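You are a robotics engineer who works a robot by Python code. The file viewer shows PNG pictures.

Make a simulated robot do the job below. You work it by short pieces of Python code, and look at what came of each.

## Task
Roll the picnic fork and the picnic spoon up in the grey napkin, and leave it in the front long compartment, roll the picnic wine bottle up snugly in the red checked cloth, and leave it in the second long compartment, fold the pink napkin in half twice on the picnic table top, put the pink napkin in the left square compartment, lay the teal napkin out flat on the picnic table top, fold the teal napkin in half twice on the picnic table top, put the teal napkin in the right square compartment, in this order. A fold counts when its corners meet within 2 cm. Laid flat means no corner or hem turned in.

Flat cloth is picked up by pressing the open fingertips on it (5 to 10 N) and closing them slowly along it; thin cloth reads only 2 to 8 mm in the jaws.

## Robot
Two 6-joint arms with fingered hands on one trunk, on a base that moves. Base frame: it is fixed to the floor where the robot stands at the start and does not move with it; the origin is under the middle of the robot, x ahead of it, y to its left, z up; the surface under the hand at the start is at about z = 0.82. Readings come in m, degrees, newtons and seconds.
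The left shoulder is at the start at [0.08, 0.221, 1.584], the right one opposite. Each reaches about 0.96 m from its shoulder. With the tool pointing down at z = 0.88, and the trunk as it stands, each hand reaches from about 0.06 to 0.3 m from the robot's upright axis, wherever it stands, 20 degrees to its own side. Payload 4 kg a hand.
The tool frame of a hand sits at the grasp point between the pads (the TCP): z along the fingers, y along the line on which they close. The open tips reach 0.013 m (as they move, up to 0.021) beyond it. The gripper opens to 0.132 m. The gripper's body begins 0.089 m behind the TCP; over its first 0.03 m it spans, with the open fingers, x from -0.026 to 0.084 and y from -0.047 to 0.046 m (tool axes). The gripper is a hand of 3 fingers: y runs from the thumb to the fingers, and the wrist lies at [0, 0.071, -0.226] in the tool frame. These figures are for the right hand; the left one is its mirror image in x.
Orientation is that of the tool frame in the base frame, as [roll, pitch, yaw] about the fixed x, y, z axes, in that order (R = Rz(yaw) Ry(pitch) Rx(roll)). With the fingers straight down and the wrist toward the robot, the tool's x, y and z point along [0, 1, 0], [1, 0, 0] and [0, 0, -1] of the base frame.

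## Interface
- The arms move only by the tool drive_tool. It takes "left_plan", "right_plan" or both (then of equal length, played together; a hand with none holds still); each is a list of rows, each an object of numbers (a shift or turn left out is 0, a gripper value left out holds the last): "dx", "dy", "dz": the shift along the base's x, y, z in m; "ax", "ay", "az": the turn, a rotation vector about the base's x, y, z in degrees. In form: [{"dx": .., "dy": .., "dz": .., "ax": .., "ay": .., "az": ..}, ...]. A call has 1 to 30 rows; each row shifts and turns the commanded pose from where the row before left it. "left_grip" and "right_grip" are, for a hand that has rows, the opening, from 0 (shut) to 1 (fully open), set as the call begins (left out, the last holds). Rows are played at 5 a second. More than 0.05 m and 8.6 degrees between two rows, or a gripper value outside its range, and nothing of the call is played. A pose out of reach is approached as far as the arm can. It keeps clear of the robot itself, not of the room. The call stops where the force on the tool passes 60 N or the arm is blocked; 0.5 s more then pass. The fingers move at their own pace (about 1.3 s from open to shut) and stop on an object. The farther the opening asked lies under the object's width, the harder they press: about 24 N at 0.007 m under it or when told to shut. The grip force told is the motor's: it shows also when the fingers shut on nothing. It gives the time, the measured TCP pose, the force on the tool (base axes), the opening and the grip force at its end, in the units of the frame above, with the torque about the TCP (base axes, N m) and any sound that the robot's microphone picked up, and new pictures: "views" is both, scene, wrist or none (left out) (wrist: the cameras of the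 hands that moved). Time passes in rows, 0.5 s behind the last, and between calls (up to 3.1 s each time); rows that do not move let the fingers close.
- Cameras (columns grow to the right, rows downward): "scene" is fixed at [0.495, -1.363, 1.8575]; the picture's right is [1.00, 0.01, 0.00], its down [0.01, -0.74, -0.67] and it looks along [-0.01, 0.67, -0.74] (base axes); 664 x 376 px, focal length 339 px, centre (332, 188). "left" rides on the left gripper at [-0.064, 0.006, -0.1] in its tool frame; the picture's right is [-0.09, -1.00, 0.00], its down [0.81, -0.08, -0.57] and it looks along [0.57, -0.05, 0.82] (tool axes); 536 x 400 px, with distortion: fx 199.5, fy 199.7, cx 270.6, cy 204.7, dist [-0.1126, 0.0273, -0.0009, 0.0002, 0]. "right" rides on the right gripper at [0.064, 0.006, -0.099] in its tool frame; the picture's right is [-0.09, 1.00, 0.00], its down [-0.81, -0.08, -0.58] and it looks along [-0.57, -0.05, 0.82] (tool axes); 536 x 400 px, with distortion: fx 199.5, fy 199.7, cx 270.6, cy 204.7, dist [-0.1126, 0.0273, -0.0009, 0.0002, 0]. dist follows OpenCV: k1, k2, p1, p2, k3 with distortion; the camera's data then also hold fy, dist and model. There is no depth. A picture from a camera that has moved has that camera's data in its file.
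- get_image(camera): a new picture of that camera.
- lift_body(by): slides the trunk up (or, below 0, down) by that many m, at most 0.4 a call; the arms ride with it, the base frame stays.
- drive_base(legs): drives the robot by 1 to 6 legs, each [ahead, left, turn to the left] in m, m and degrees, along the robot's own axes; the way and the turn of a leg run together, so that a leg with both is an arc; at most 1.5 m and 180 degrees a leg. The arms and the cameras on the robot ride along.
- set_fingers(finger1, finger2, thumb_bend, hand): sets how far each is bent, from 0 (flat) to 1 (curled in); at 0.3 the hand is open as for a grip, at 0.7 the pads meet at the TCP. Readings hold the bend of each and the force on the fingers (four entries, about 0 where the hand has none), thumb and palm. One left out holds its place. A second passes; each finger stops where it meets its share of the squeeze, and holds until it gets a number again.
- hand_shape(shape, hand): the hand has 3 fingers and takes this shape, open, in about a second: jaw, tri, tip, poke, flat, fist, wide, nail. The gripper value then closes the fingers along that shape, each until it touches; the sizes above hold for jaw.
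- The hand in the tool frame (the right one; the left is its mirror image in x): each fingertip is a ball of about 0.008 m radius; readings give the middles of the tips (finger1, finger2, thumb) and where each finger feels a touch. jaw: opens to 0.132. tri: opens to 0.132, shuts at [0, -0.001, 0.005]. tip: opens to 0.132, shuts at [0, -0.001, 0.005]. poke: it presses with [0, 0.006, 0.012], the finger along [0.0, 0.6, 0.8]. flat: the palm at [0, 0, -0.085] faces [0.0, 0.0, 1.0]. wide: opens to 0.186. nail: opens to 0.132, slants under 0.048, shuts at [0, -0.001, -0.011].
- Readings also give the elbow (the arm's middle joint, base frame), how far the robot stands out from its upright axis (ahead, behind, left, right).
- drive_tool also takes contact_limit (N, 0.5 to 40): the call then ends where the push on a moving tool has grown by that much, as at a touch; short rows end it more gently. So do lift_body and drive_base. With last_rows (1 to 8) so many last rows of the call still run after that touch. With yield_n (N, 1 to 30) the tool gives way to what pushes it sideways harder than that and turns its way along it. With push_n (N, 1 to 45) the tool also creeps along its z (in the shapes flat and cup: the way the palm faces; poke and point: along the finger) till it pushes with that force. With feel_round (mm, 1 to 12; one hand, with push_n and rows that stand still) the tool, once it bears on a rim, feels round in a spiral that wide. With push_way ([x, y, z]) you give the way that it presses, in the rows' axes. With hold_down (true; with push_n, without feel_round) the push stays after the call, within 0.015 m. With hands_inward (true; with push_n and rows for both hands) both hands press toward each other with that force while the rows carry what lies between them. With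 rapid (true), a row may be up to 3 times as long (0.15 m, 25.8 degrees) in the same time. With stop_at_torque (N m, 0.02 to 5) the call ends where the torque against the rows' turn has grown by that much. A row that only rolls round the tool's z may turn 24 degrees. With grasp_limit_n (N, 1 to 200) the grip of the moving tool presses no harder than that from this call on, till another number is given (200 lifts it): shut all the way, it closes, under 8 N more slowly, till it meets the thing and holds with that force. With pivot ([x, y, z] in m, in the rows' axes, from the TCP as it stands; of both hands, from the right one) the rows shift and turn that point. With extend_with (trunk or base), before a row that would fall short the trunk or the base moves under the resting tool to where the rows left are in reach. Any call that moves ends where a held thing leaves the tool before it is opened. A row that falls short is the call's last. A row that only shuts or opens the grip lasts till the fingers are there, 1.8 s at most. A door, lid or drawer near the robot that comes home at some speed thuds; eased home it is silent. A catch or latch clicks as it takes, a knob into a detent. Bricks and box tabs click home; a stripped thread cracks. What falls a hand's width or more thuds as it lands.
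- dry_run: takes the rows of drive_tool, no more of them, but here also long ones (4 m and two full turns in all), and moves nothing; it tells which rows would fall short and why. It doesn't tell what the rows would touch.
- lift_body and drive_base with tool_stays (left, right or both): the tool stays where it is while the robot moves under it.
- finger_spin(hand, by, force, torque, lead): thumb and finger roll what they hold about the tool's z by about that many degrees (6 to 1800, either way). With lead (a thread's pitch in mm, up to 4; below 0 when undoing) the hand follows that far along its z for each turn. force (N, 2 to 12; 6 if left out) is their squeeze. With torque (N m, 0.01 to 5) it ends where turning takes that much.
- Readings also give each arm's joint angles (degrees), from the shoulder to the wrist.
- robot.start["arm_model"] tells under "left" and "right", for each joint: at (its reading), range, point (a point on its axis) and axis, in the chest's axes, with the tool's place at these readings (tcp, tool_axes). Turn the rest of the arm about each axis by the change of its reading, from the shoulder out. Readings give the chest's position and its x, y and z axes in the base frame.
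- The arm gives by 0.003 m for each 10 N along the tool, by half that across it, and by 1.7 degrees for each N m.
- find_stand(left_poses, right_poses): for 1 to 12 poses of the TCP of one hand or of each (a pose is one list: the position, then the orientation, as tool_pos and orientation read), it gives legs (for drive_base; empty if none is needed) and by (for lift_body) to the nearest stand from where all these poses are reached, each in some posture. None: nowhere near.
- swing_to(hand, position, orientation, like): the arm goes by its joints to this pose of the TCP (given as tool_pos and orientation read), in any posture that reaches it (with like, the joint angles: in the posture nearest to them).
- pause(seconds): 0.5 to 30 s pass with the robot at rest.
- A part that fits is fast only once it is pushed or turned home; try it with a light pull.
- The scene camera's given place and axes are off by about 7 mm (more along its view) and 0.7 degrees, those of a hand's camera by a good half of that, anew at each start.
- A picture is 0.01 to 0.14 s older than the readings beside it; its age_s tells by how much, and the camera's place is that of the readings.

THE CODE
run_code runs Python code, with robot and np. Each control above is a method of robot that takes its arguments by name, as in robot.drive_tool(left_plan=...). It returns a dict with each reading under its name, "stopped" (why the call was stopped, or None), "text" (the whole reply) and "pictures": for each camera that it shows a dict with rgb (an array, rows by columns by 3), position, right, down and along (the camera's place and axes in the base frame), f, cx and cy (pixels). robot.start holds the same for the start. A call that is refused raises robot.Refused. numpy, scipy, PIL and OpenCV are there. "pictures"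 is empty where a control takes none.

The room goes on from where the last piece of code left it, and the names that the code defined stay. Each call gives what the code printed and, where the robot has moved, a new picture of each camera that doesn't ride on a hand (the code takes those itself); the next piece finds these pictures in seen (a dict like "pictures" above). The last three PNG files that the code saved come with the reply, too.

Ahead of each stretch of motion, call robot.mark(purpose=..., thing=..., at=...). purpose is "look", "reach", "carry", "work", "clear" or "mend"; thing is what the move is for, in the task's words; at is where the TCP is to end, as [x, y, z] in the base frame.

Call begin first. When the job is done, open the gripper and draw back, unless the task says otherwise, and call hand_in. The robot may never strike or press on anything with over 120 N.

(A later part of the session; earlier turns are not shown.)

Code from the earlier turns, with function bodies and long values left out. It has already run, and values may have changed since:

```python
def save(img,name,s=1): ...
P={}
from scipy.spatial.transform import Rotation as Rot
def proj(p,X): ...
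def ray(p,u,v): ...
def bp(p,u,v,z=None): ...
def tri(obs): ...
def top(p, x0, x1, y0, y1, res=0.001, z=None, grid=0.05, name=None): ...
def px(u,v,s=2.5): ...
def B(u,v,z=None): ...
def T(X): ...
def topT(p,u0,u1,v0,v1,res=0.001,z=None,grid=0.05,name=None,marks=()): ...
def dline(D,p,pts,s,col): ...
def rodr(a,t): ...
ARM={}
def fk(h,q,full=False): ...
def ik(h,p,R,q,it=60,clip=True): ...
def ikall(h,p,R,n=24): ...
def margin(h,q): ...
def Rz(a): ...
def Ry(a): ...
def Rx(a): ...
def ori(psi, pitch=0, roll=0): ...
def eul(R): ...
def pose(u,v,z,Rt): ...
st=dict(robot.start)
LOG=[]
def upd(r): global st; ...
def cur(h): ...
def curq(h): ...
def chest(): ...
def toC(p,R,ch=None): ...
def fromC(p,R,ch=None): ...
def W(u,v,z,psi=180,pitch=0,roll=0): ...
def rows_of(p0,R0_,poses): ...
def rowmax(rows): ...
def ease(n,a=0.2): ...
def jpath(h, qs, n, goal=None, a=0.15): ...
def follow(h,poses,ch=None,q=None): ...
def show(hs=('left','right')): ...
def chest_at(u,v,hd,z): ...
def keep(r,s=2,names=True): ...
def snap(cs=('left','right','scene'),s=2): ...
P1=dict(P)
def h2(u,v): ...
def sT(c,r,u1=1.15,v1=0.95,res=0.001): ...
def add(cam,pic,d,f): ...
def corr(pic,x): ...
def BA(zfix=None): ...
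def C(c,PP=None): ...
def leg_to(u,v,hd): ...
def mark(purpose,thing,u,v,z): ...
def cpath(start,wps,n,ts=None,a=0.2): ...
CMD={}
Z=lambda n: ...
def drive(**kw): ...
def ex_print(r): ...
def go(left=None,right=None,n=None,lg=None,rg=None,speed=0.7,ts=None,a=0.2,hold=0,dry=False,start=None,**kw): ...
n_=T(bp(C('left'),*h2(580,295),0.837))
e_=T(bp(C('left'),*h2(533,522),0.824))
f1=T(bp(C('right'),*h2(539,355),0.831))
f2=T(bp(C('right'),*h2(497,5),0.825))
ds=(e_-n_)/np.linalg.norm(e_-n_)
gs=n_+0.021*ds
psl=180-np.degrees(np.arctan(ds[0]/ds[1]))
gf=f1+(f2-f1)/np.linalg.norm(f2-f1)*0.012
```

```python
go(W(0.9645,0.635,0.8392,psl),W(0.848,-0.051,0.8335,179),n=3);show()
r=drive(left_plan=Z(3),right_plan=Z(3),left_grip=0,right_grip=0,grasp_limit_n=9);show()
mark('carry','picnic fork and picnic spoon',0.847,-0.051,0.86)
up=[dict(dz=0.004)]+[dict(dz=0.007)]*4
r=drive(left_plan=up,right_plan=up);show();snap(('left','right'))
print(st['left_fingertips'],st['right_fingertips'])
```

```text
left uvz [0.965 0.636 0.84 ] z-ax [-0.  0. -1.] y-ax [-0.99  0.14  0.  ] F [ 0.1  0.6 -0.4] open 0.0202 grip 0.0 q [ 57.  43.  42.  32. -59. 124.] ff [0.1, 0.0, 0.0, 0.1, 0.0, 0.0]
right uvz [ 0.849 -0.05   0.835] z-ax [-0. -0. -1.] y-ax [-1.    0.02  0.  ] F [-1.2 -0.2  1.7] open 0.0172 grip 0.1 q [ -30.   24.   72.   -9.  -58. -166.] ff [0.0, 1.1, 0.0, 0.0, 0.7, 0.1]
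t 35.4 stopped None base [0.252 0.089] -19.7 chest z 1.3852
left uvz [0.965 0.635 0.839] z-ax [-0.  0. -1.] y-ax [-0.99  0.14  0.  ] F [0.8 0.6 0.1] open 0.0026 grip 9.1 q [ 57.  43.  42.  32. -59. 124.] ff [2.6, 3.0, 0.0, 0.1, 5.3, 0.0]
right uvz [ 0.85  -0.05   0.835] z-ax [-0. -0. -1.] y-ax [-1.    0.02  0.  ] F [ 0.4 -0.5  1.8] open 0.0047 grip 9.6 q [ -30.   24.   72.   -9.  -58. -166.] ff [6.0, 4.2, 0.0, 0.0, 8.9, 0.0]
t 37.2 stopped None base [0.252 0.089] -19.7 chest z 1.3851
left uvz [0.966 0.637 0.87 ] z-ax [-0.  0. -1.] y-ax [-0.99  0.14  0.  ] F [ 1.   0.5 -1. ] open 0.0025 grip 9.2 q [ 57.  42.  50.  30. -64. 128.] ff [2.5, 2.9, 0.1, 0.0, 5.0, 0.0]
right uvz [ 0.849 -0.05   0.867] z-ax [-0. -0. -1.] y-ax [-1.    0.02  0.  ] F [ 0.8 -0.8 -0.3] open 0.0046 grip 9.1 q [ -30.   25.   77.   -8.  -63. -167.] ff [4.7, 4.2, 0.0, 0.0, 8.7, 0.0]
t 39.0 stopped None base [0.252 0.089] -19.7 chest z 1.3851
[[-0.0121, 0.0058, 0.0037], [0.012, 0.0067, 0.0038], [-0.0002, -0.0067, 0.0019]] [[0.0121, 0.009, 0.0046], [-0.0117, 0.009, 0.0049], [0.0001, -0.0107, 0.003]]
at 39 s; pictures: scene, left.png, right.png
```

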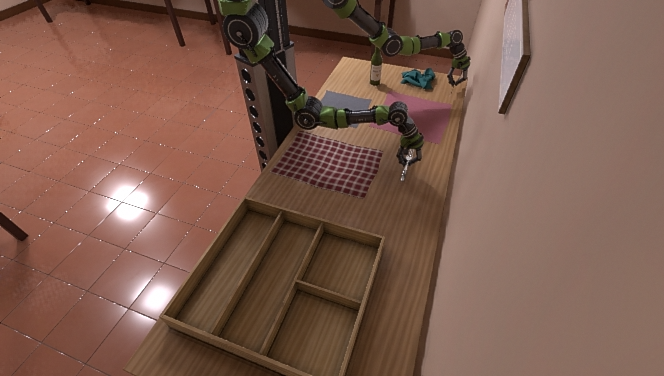

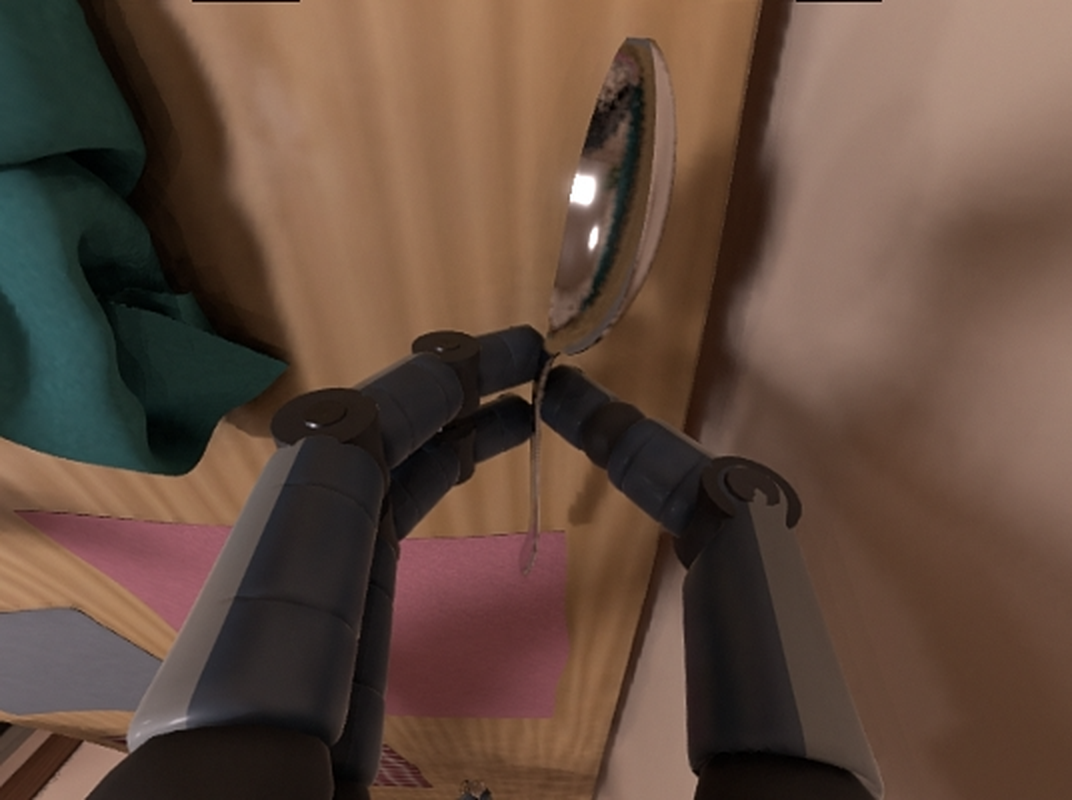

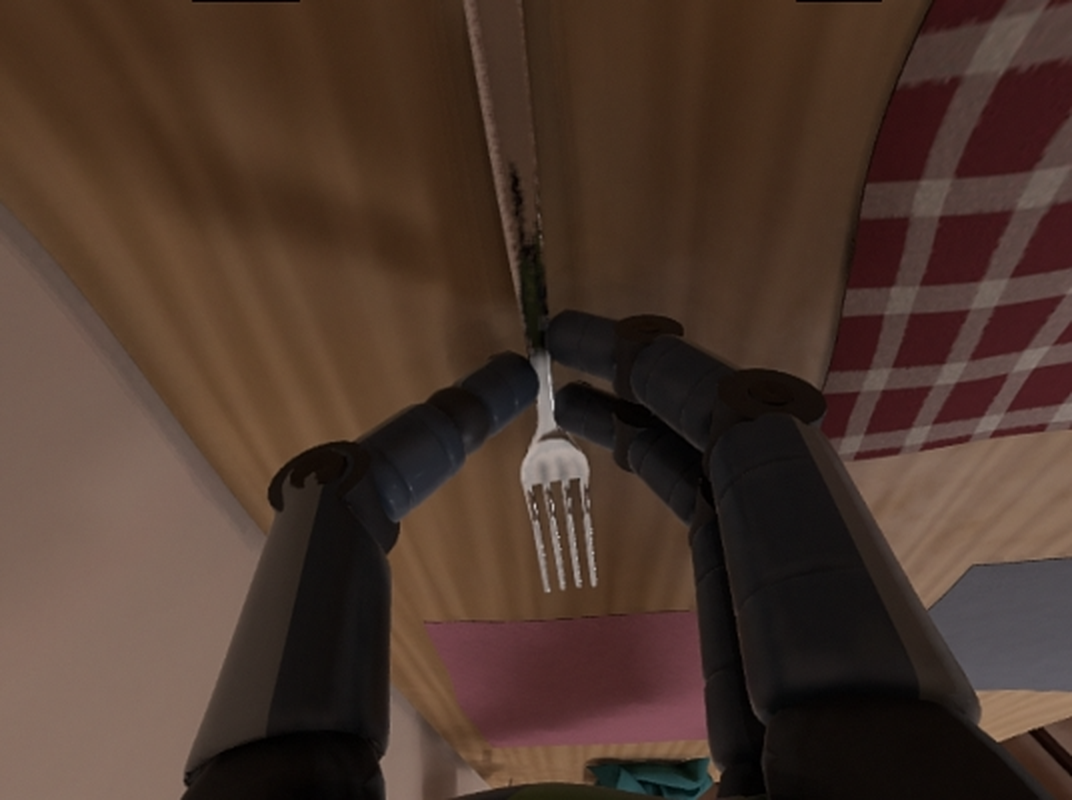

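```python
mark('carry','picnic fork and picnic spoon',0.465,0.291,0.93)
r=upd(robot.lift_body(by=0.12));show()
chN=chest_at(-0.03,0.29,0,1.505)
for h,tg in [('right',W(0.465,0.291,0.835,180)),('right',W(0.465,0.27,0.93,178)),('left',W(0.492,0.277,0.845,0,25)),('left',W(0.42,0.47,0.96,0,35)),('left',W(0.46,0.35,0.90,0,30)),
   ('left',W(0.545,0.38,0.835,180)),('right',W(0.545,0.2,0.835,180)),('left',W(0.44,0.38,0.85,180,45)),('left',W(0.33,0.38,0.835,180)),('left',W(0.62,0.38,0.85,180,-30))]:
    print(h,T(tg[0]),[q.round().tolist() for q in ikall(h,*toC(*tg,chN),16)])
```

```text
left uvz [0.965 0.636 0.99 ] z-ax [-0.  0. -1.] y-ax [-0.99  0.14  0.  ] F [-0.3 -0.5 -0.1] open 0.0001 grip 5.2 q [ 57.  41.  50.  30. -64. 128.] ff [0.0, 0.1, 0.0, 0.0, 0.1, 0.0]
right uvz [ 0.848 -0.05   0.985] z-ax [-0. -0. -1.] y-ax [-1.    0.02  0.  ] F [ 0.6  0.1 -1.8] open 0.0049 grip 9.2 q [ -30.   25.   77.   -8.  -63. -167.] ff [4.6, 3.8, 0.0, 0.1, 8.3, 0.1]
t 41.2 stopped None base [0.252 0.089] -19.7 chest z 1.5038
right [0.465 0.291 0.835] [[-33.0, 5.0, 78.0, 154.0, 52.0, 43.0], [-33.0, 5.0, 78.0, -26.0, -52.0, -137.0]]
right [0.465 0.27  0.93 ] [[-31.0, 3.0, 97.0, -22.0, -67.0, -145.0], [-31.0, 3.0, 97.0, 158.0, 67.0, 35.0]]
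left [0.492 0.277 0.845] [[-30.0, 15.0, 68.0, 8.0, -97.0, 30.0]]
left [0.42 0.47 0.96] [[-8.0, -12.0, 117.0, 1.0, -110.0, 8.0]]
left [0.46 0.35 0.9 ] [[-24.0, 2.0, 94.0, 4.0, -105.0, 25.0]]
left [0.545 0.38  0.835] [[-17.0, 11.0, 71.0, -16.0, -45.0, -155.0]]
right [0.545 0.2   0.835] [[-17.0, 11.0, 71.0, -16.0, -44.0, -156.0]]
left [0.44 0.38 0.85] [[-36.0, -17.0, 82.0, -113.0, -40.0, -57.0], [-36.0, -17.0, 82.0, 67.0, 40.0, 123.0]]
left [0.33  0.38  0.835] [[-32.0, -19.0, 102.0, -26.0, -51.0, -137.0], [-32.0, -19.0, 102.0, 154.0, 51.0, 43.0]]
left [0.62 0.38 0.85] []
at 41 s; pictures: scene
```

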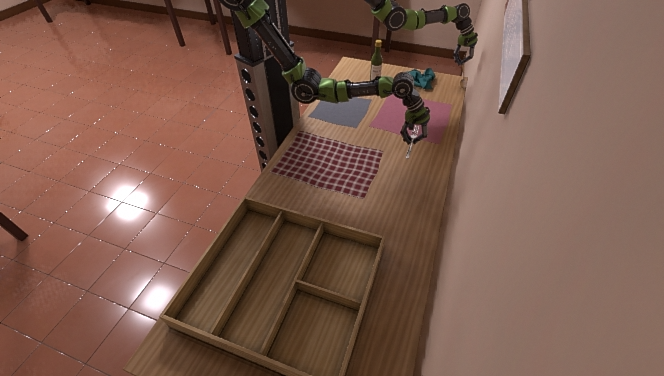

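```python
print(LOG[-1]['text']);snap();save(P['scene']['rgb'][10:130,390:500],'a.png',8)
```

```text
t: 41.2
left_tool_pos: [1.119, 0.2887, 0.99]
left_orientation: [179.9, 0.0, -116.7]
left_force: [-0.5, -0.4, -0.1]
left_ft_torque: [-0.02, 0.01, 0.0]
left_opening: 0.0001
left_grip_force: 5.2
left_shape: jaw
left_bend: [0.72, 0.71, 0.71]
left_finger forces: [0.0, 0.1, 0.0, 0.0, 0.1, 0.0]
left_fingertips: [[-0.0117, 0.0039, 0.0042], [0.012, 0.0051, 0.004], [0.0001, -0.005, 0.0038]]
left_joint angles: [56.9, 41.4, 0.0, 49.9, 30.5, -64.1, 128.2]
left_elbow: [0.7291, 0.2127, 1.2492]
right_tool_pos: [0.786, -0.3219, 0.9853]
right_orientation: [179.8, -0.2, -110.1]
right_force: [0.6, -0.1, -1.8]
right_ft_torque: [-0.03, -0.01, 0.01]
right_opening: 0.0049
right_grip_force: 9.2
right_shape: jaw
right_bend: [0.7, 0.69, 0.68]
right_finger forces: [4.6, 3.8, 0.0, 0.1, 8.3, 0.1]
right_fingertips: [[0.0121, 0.009, 0.0046], [-0.0117, 0.009, 0.0049], [0.0001, -0.0107, 0.003]]
right_touch: [[0.0111, 0.0033, 0.0052], [-0.0125, 0.0027, 0.0046], [0.0001, -0.0039, 0.0039]]
right_joint angles: [-30.1, 24.7, 0.0, 77.4, -8.5, -62.9, -167.2]
right_elbow: [0.3759, -0.2457, 1.1789]
trunk travel left (down, up): [-0.757, 0.083]
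robot x, y, heading: [0.2673, 0.0028, -38.6]
stands out: [0.669, 0.29, 0.845, 0.315]
chest position: [0.2688, 0.0044, 1.5038]
chest axes: [[0.7814, -0.624, -0.0028], [0.624, 0.7814, -0.0022], [0.0035, 0.0, 1.0]]
at 41 s; pictures: left.png, right.png, a.png
```

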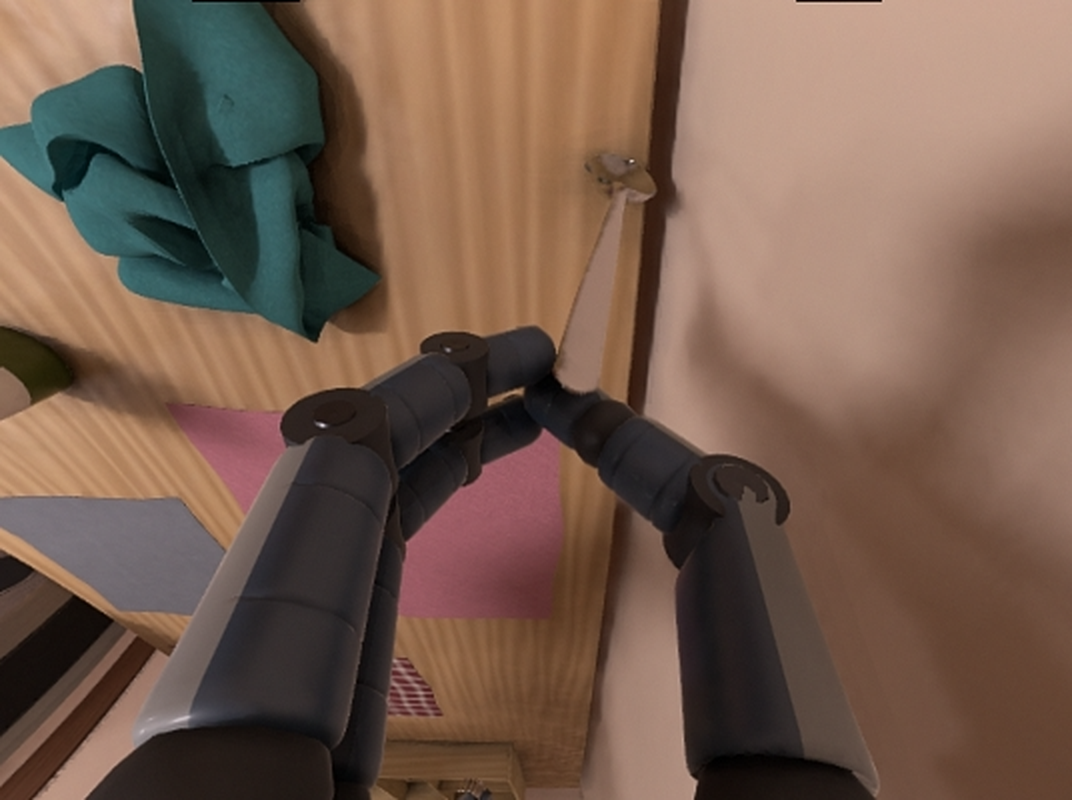

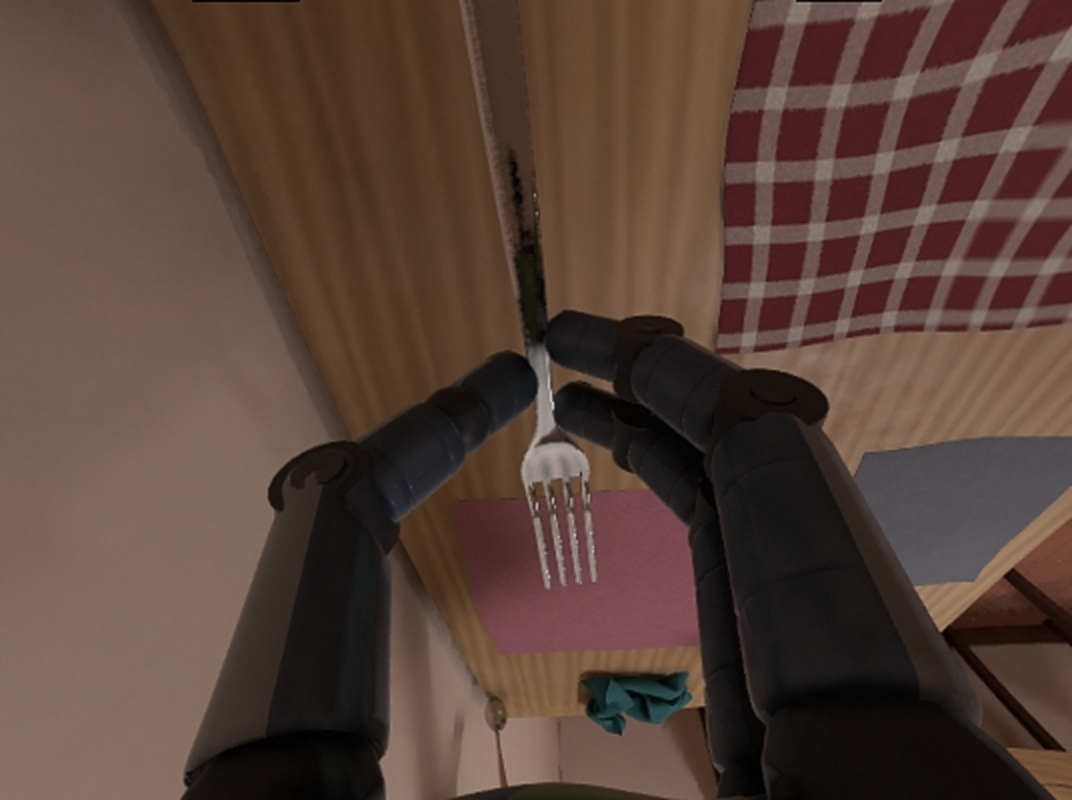

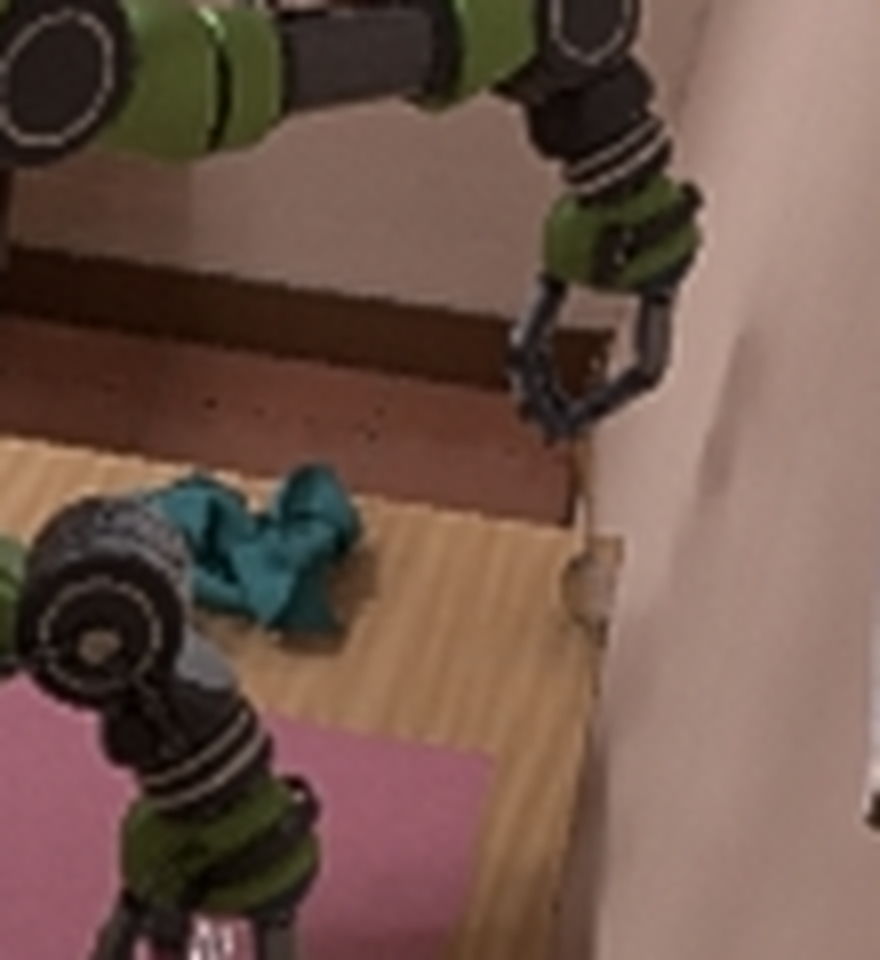

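```python
P7=dict(P)
save(np.clip(P['left']['rgb'][60:240,230:370]*1.3,0,255).astype(np.uint8),'a.png',6)
save(np.clip(P['right']['rgb'][335:400,225:280]*1.8,0,255).astype(np.uint8),'b.png',12)
sc=lambda u,v:(390+(u+.5)/8-.5,10+(v+.5)/8-.5)
for n,o in dict(bowl=[(C('left'),*h2(620,175)),(C('right'),*h2(497,712)),(C('scene'),*sc(590,592))],neck=[(C('left'),*h2(621,193)),(C('right'),*h2(497,731)),(C('scene'),*sc(588,545))]).items():
    X,e=tri(o);print(n,T(X).round(4),np.round(e,4))
p,R=cur('left');c=C('left')
for z in[0.99,1.0,1.01,1.02]:
    X=bp(c,*h2(577,390),z);print(z,T(X),R.T@(X-p))
for t in st['left_fingertips']:print(T(p+R@np.array(t)))
```

```text
bowl [1.014 0.683 0.856] [0.004 0.002 0.005]
neck [1.007 0.678 0.889] [0.003 0.003 0.001]
0.99 [0.977 0.638 0.99 ] [-0.004 -0.011 -0.   ]
1.0 [0.976 0.645 1.   ] [-0.011 -0.009 -0.01 ]
1.01 [0.975 0.651 1.01 ] [-0.017 -0.008 -0.02 ]
1.02 [0.974 0.658 1.02 ] [-0.023 -0.006 -0.03 ]
[0.963 0.648 0.986]
[0.958 0.624 0.986]
[0.97  0.635 0.986]
at 41 s; pictures: a.png, b.png
```

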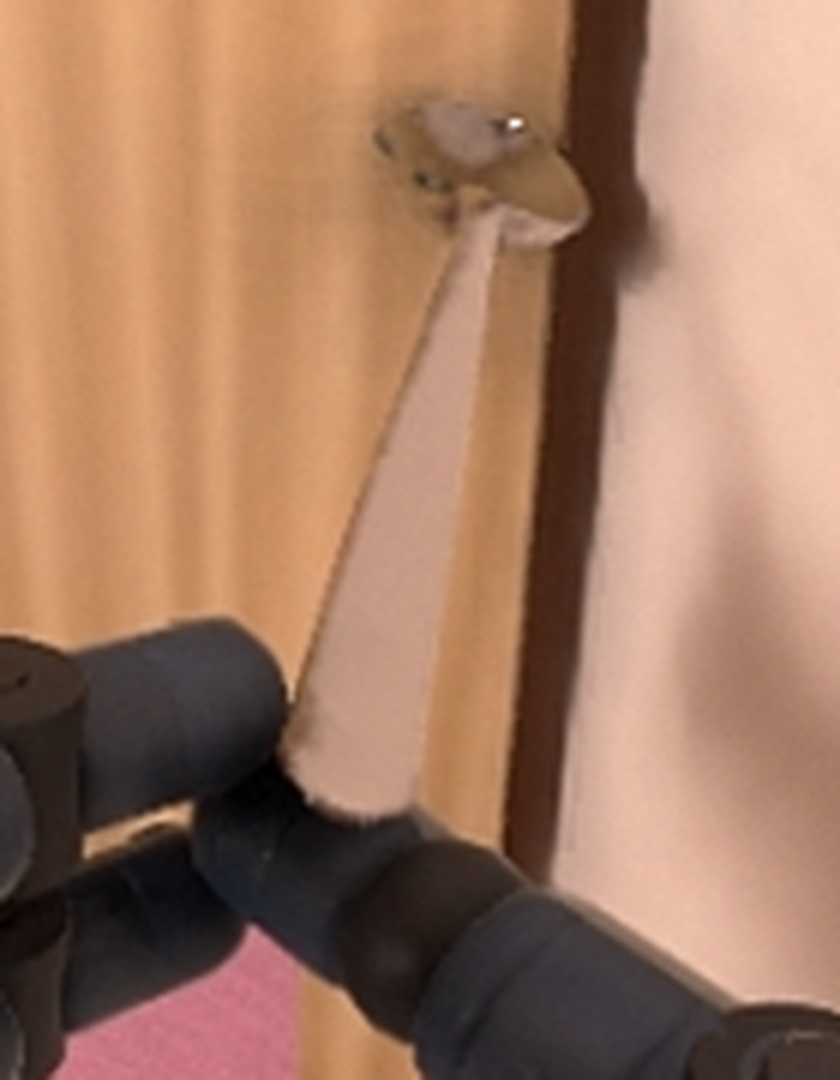

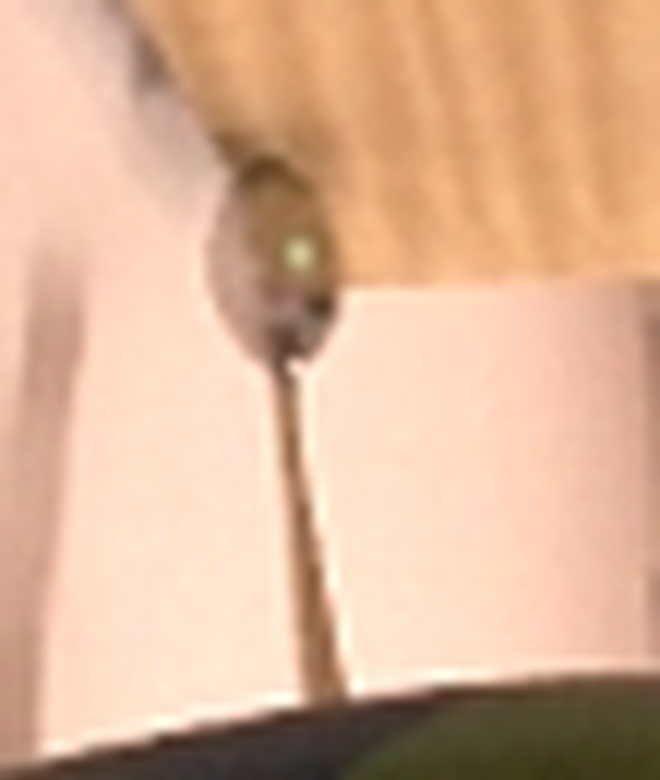

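```python
F=T(bp(C('right'),247.3,348.2,0.822));print(F, T(bp(C('scene'),*sc(592,640),0.822)))
F=np.array([1.02,0.692,0.822])
p,R=cur('left');pt=T(p);c0=np.array([0.976,0.643,0.995]);print(np.linalg.norm(c0-F))
def arc(d,el,az,off):
    el,az=np.radians([el,az]);c=F+d*np.array([-np.cos(el)*np.sin(az),-np.cos(el)*np.cos(az),np.sin(el)]);return c+off
o0=pt-c0;o1=np.array([-0.002,-0.008,-0.007])
ph1=pt+(F-c0)/np.linalg.norm(F-c0)*0.036
wps=[ph1,arc(0.155,57,32,0.7*o0+0.3*o1),arc(0.161,42,25,0.4*o0+0.6*o1),arc(0.166,26,23,o1),arc(0.168,8.5,23,o1)]
for w in wps:print(w)
_=go([W(*w,psl) for w in wps],n=28,dry=True)
```

```text
[1.026 0.717 0.822] [1.029 0.677 0.822]
0.18511077764409076
[0.974 0.645 0.956]
[0.967 0.613 0.946]
[0.964 0.576 0.924]
[0.96  0.547 0.888]
[0.953 0.531 0.84 ]
left n 28 ik err 0.0001 margin 29.7 maxdq 4.4 end [ 49.  35.  35.  35. -42. 123.]
every row is in reach
at 41 s; pictures: scene
```

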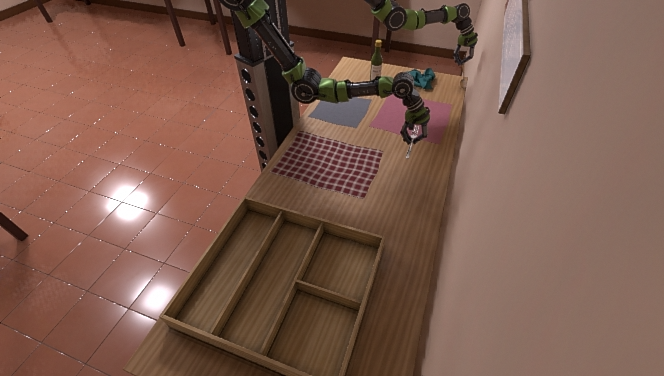

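```python
mark('mend','picnic spoon',*wps[-1])
go(W(*(ph1+[-0.002,0,0]),psl),n=8);show(('left',));snap(('left','right'))
save(np.clip(P['right']['rgb'][335:400,225:280]*1.8,0,255).astype(np.uint8),'right.png',10)
```

```text
left uvz [0.972 0.645 0.956] z-ax [ 0.01 -0.   -1.  ] y-ax [-0.99  0.13 -0.01] F [ 0.7 -0.6 -0.1] open 0.0001 grip 9.3 q [ 57.  46.  36.  34. -56. 122.] ff [0.0, 0.0, 0.1, 0.0, 0.0, 0.0]
t 43.2 stopped None base [0.252 0.089] -19.7 chest z 1.5038
at 43 s; pictures: scene, left.png, right.png
```

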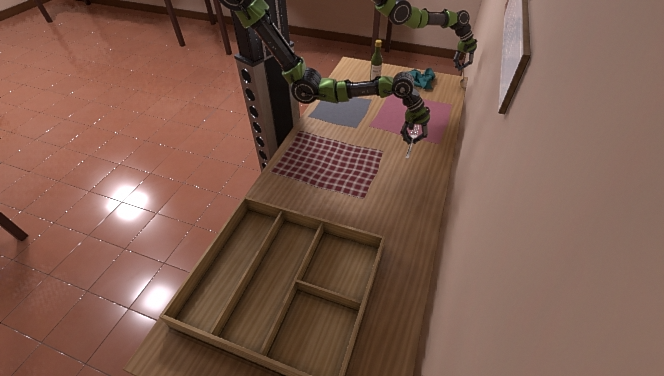

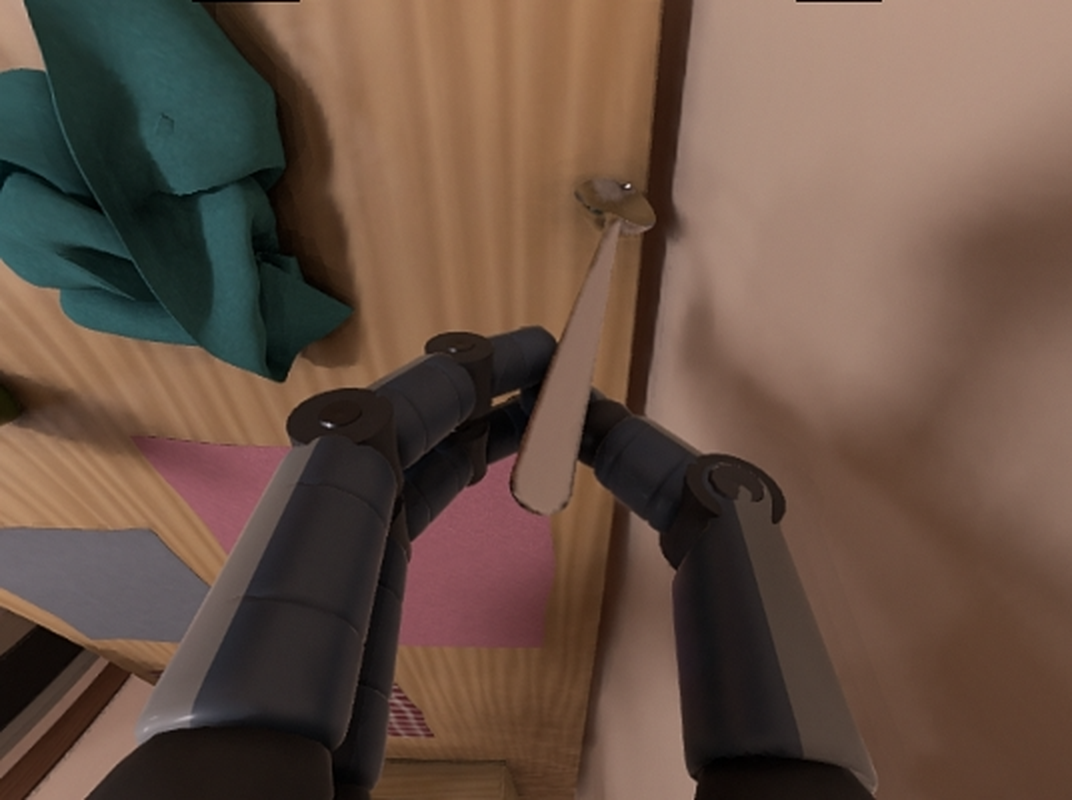

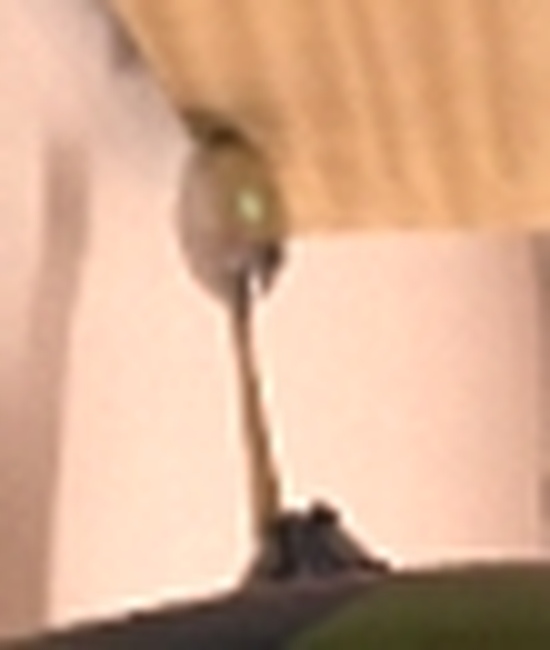

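```python
go([W(*w,psl) for w in wps[1:4]],n=16);show(('left',));snap(('left','right'))
save(np.clip(P['right']['rgb'][335:400,225:280]*1.8,0,255).astype(np.uint8),'right.png',10)
```

```text
left uvz [0.961 0.545 0.888] z-ax [-0. -0. -1.] y-ax [-0.99  0.13  0.  ] F [ 0.5 -0.  -0.1] open 0.0001 grip 9.0 q [ 50.  33.  48.  30. -51. 130.] ff [0.1, 0.0, 0.0, 0.0, 0.1, 0.0]
t 47.2 stopped None base [0.252 0.089] -19.7 chest z 1.5038
at 47 s; pictures: scene, left.png, right.png
```

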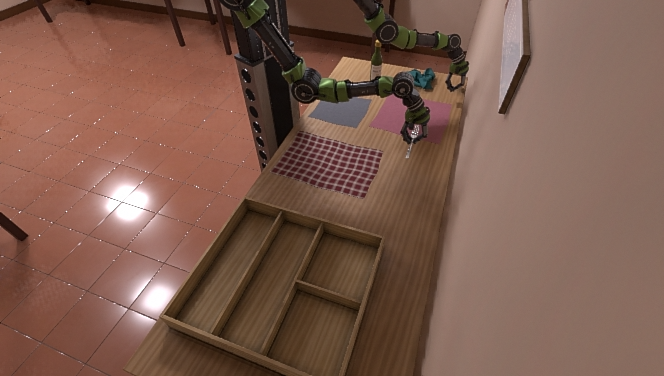

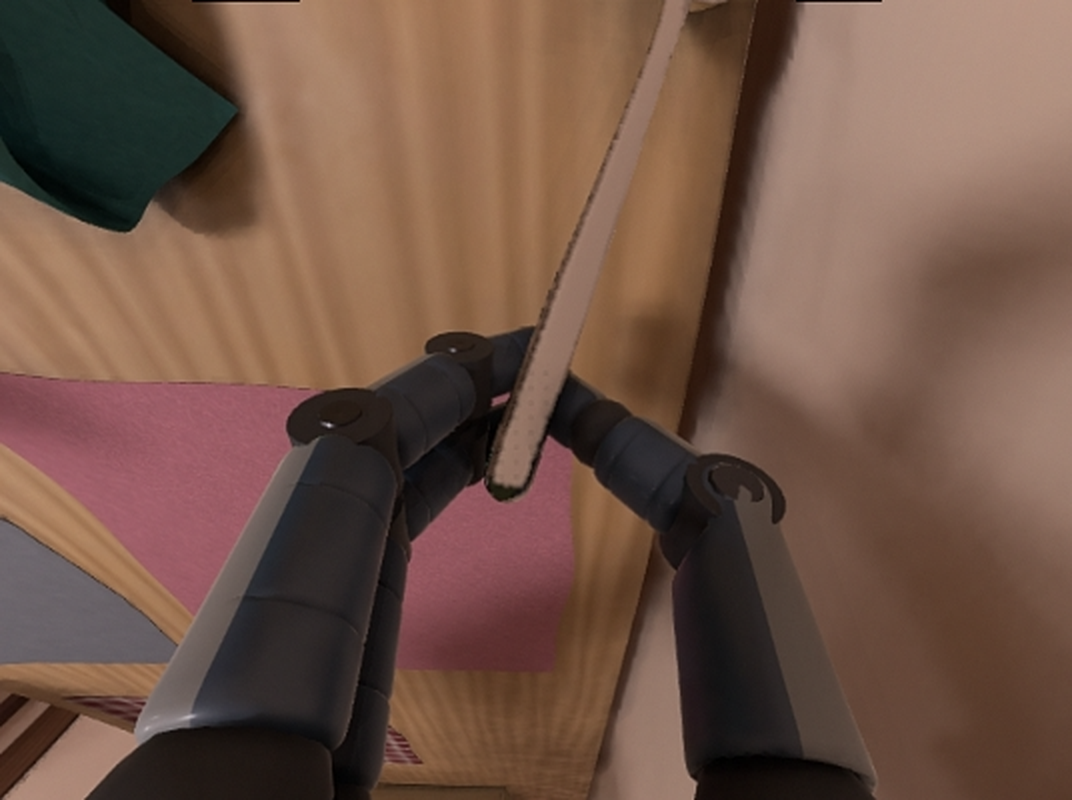

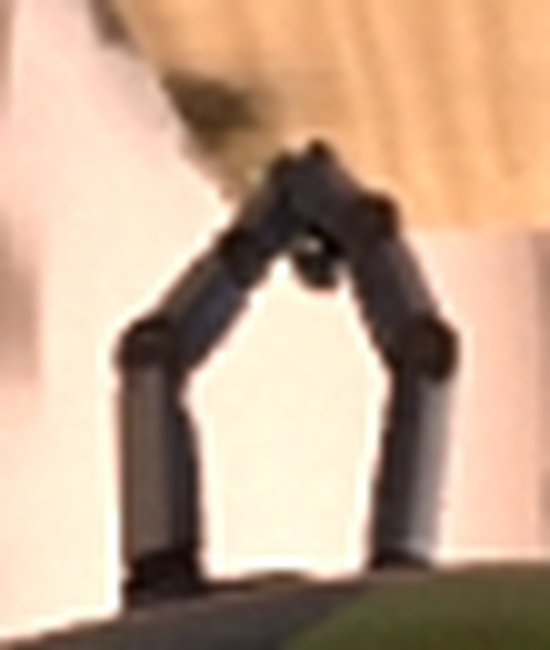

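```python
F2=np.array([1.014,0.676])
def a2(d,az,z):return W(F2[0]-d*np.sin(np.radians(az)),F2[1]-d*np.cos(np.radians(az)),z,180-az+4)
go([a2(0.145,33,0.868),a2(0.148,45,0.838)],n=12);show(('left',));snap(('left',));Pa=dict(P)
```

```text
left n 12 ik err 0.002 margin 10.1 maxdq 11.2 end [ 57.  47.  12.  47. -59.  77.]
left uvz [0.91  0.574 0.837] z-ax [ 0. -0. -1.] y-ax [-0.75  0.66 -0.  ] F [ 0.9 -1.   0.2] open 0.0001 grip 9.2 q [ 57.  48.   9.  48. -59.  75.] ff [0.1, 0.0, 0.0, 0.0, 0.0, 0.0]
t 50.3 stopped None base [0.252 0.089] -19.7 chest z 1.5041
at 50 s; pictures: scene, left.png
```

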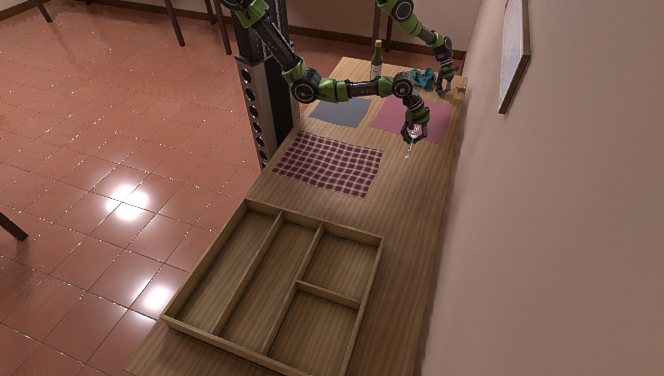

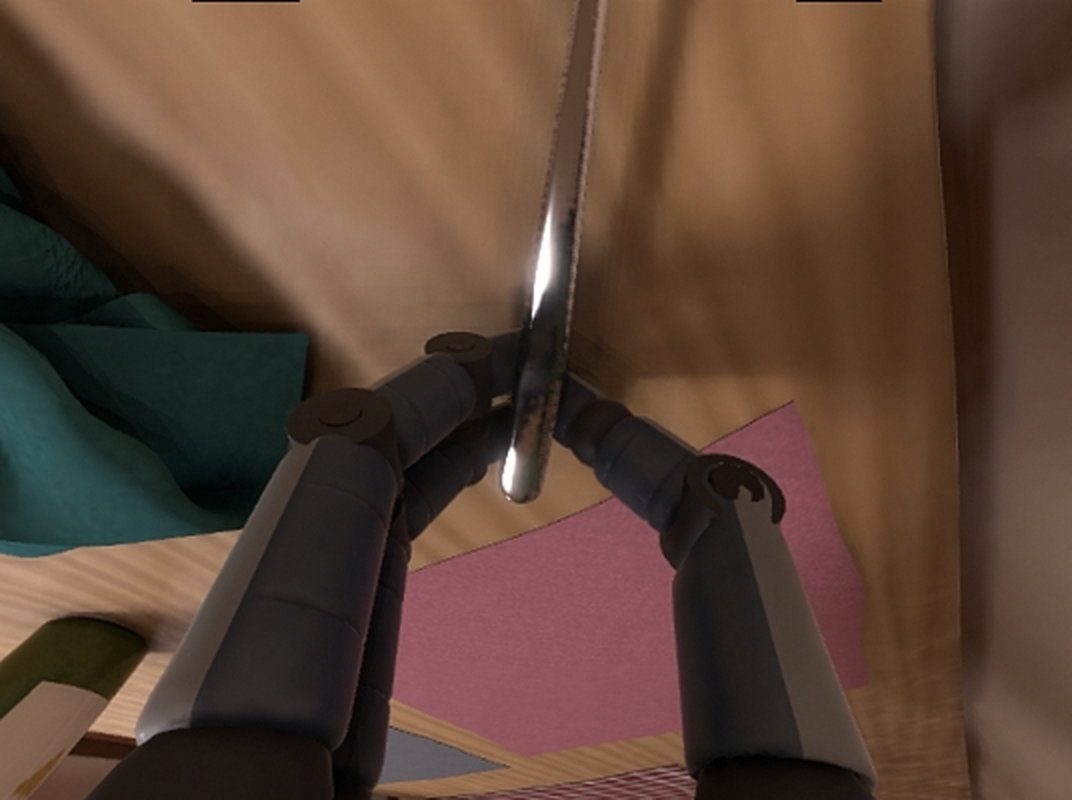

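```python
r=drive(left_plan=Z(3),left_grip=0.17)
p,R=cur('left');pt=T(p)
go(W(pt[0]+0.008,pt[1]+0.008,0.875,139),n=4)
r=upd(robot.lift_body(by=-0.13,tool_stays='both'));ex_print(r);show();snap();Pb=dict(P)
save(P['scene']['rgb'][40:120,400:490],'a.png',10)
```

```text
left n 4 ik err 0.59 margin 0.0 maxdq 245.7 end [  58.   50.   27.   43.  -67. -172.]
Traceback (most recent call last):
  File "code32", line 4, in <module>
    go(W(pt[0]+0.008,pt[1]+0.008,0.875,139),n=4)
    ~~^^^^^^^^^^^^^^^^^^^^^^^^^^^^^^^^^^^^^^^^^^
  File "code22", line 23, in go
    if bad:raise RuntimeError('not in reach by my model')
           ^^^^^^^^^^^^^^^^^^^^^^^^^^^^^^^^^^^^^^^^^^^^^^
RuntimeError: not in reach by my model
at 52 s; pictures: scene
```

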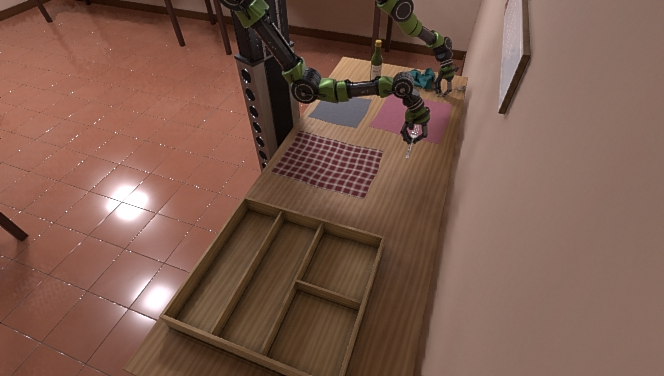

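```python
def ik(h,p,R,q,it=150,clip=True):
    q=np.array(q,float);A=ARM[h]
    for _ in range(it):
        pp,RR,axs,pts=fk(h,q,True)
        e=np.r_[p-pp,0.3*Rot.from_matrix(R@RR.T).as_rotvec()];ne=np.linalg.norm(e)
        if ne<1e-4:break
        J=np.array([np.r_[np.cross(a,pp-c),0.3*a] for a,c in zip(axs,pts)]).T
        dq=np.degrees(J.T@np.linalg.solve(J@J.T+(2e-5+0.05*ne)*np.eye(6),e));m=np.abs(dq).max()
        if m>12:dq*=12/m
        q=q+dq
        if clip:q=np.clip(q,A['rng'][:,0],A['rng'][:,1])
    return q,ne
p,R=cur('left');pt=T(p)
go(W(pt[0],pt[1],0.875,139),n=4)
r=upd(robot.lift_body(by=-0.13,tool_stays='both'));ex_print(r);show();snap();Pb=dict(P)
save(P['scene']['rgb'][40:120,400:490],'a.png',10)
```

```text
left n 4 ik err 0.0619 margin 0.0 maxdq 5.5 end [ 57.  57.   2.  49. -57.  73.]
Traceback (most recent call last):
  File "code33", line 15, in <module>
    go(W(pt[0],pt[1],0.875,139),n=4)
    ~~^^^^^^^^^^^^^^^^^^^^^^^^^^^^^^
  File "code22", line 23, in go
    if bad:raise RuntimeError('not in reach by my model')
           ^^^^^^^^^^^^^^^^^^^^^^^^^^^^^^^^^^^^^^^^^^^^^^
RuntimeError: not in reach by my model
at 52 s; pictures: none, as the robot has not moved
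```

```python
show();print(st['chest position'],st['chest axes'],LOG[-1]['text'])
print(fk('left',curq('left'))[0],toC(*cur('left'))[0],pt)
ps=cpath(cur('left'),[W(pt[0],pt[1],0.875,139)],4);print([T(x[0]) for x in ps])
```

```text
left uvz [0.91  0.573 0.837] z-ax [ 0. -0. -1.] y-ax [-0.75  0.66 -0.  ] F [-1.2 -0.3  0.9] open 0.0226 grip 0.0 q [ 57.  48.  10.  48. -59.  75.] ff [0.0, 0.0, 0.1, 0.0, 0.0, 0.0]
right uvz [ 0.849 -0.05   0.987] z-ax [-0. -0. -1.] y-ax [-1.    0.02  0.  ] F [-0.7  0.2 -0.5] open 0.0047 grip 9.3 q [ -30.   25.   77.   -8.  -63. -167.] ff [4.5, 4.0, 0.0, 0.1, 8.5, 0.0]
t 51.6 stopped None base [0.252 0.089] -19.7 chest z 1.5041
[0.2685, 0.0044, 1.5041] [[0.7814, -0.624, -0.0026], [0.624, 0.7814, -0.0021], [0.0034, 0.0, 1.0]] t: 51.6
left_tool_pos: [1.0469, 0.2475, 0.8372]
left_orientation: [-179.8, 0.0, -149.9]
left_force: [-1.2, 0.1, 0.9]
left_mean force: [0.06, 0.27, -0.04]
left_ft_torque: [-0.01, 0.02, 0.01]
left_opening: 0.0226
left_grip_force: 0.0
left_shape: jaw
left_bend: [0.63, 0.63, 0.63]
left_finger forces: [0.0, 0.0, 0.1, 0.0, 0.0, 0.0]
left_fingertips: [[-0.0118, 0.0194, 0.0054], [0.0123, 0.0189, 0.0052], [0.0, -0.0207, 0.0044]]
left_joint angles: [57.2, 48.0, 0.0, 9.5, 47.8, -58.6, 75.1]
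left_elbow: [0.7552, 0.2216, 1.2806]
right_tool_pos: [0.7869, -0.3222, 0.9873]
right_orientation: [179.8, -0.2, -110.1]
right_force: [-0.6, 0.4, -0.5]
right_mean force: [0.01, -0.1, -0.51]
right_ft_torque: [-0.03, -0.05, -0.01]
right_opening: 0.0047
right_grip_force: 9.3
right_shape: jaw
right_bend: [0.7, 0.7, 0.68]
right_finger forces: [4.5, 4.0, 0.0, 0.1, 8.5, 0.0]
right_fingertips: [[0.0121, 0.009, 0.0046], [-0.0117, 0.009, 0.0049], [0.0001, -0.0107, 0.003]]
right_touch: [[0.0124, 0.0031, 0.0054], [-0.0114, 0.0025, 0.0053], [-0.0001, -0.0043, 0.004]]
right_joint angles: [-30.1, 24.7, 0.0, 77.4, -8.5, -62.9, -167.2]
right_elbow: [0.3763, -0.2463, 1.18]
left joints allow a turn about the tool's z of: [0.0, 0.0]
trunk travel left (down, up): [-0.757, 0.083]
robot x, y, heading: [0.2673, 0.0028, -38.6]
stands out: [0.669, 0.29, 0.768, 0.316]
chest position: [0.2685, 0.0044, 1.5041]
chest axes: [[0.7814, -0.624, -0.0026], [0.624, 0.7814, -0.0021], [0.0034, 0.0, 1.0]]
[ 0.454  0.676 -0.662] [ 0.458  0.677 -0.664] [0.91  0.573 0.837]
[array([0.91 , 0.573, 0.845]), array([0.91 , 0.573, 0.856]), array([0.91 , 0.573, 0.867]), array([0.91 , 0.573, 0.875])]
at 52 s; pictures: none, as the robot has not moved
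```

```python
def follow(h,poses,ch=None,q=None):
    off=np.zeros(3)
    if q is None:
        q=curq(h);off=fk(h,q)[0]-toC(*cur(h))[0]
    out=[];worst=0
    for p,R in poses:
        pc,Rc=toC(p,R,ch);q1,e=ik(h,pc+off,Rc,q)
        if e>1e-3:
            q2,e2=ik(h,pc+off,Rc,q+[0,-12,25,0,0,0])
            if e2<e:q1,e=q2,e2
        q=q1;out.append(q);worst=max(worst,e)
    return np.array(out),worst
go(W(pt[0],pt[1],0.875,139),n=4)
r=upd(robot.lift_body(by=-0.13,tool_stays='both'));ex_print(r);show();snap();Pb=dict(P)
save(P['scene']['rgb'][40:120,400:490],'a.png',10)
```

```text
left hand out of reach, approached as far as the arm can: row 2 (row 2: joint 3 at its end (1 is at the shoulder); short by 0.012 m and 0.0 degrees)
left hand out of reach, approached as far as the arm can: row 1
left uvz [0.91  0.574 0.843] z-ax [ 0. -0. -1.] y-ax [-0.75  0.66 -0.  ] F [ 0.4  0.  -1.7] open 0.0226 grip 0.0 q [ 57.  52.   2.  50. -56.  72.] ff [0.0, 0.0, 0.0, 0.0, 0.1, 0.0]
right uvz [ 0.849 -0.05   0.987] z-ax [-0. -0. -1.] y-ax [-1.    0.02  0.  ] F [ 0.2 -0.6 -0.5] open 0.0035 grip 8.8 q [ -30.   25.   77.   -8.  -63. -167.] ff [4.0, 4.2, 0.1, 0.1, 7.9, 0.0]
t 54.0 stopped None base [0.252 0.089] -19.7 chest z 1.5039
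at 54 s; pictures: scene, left.png, right.png, a.png
```

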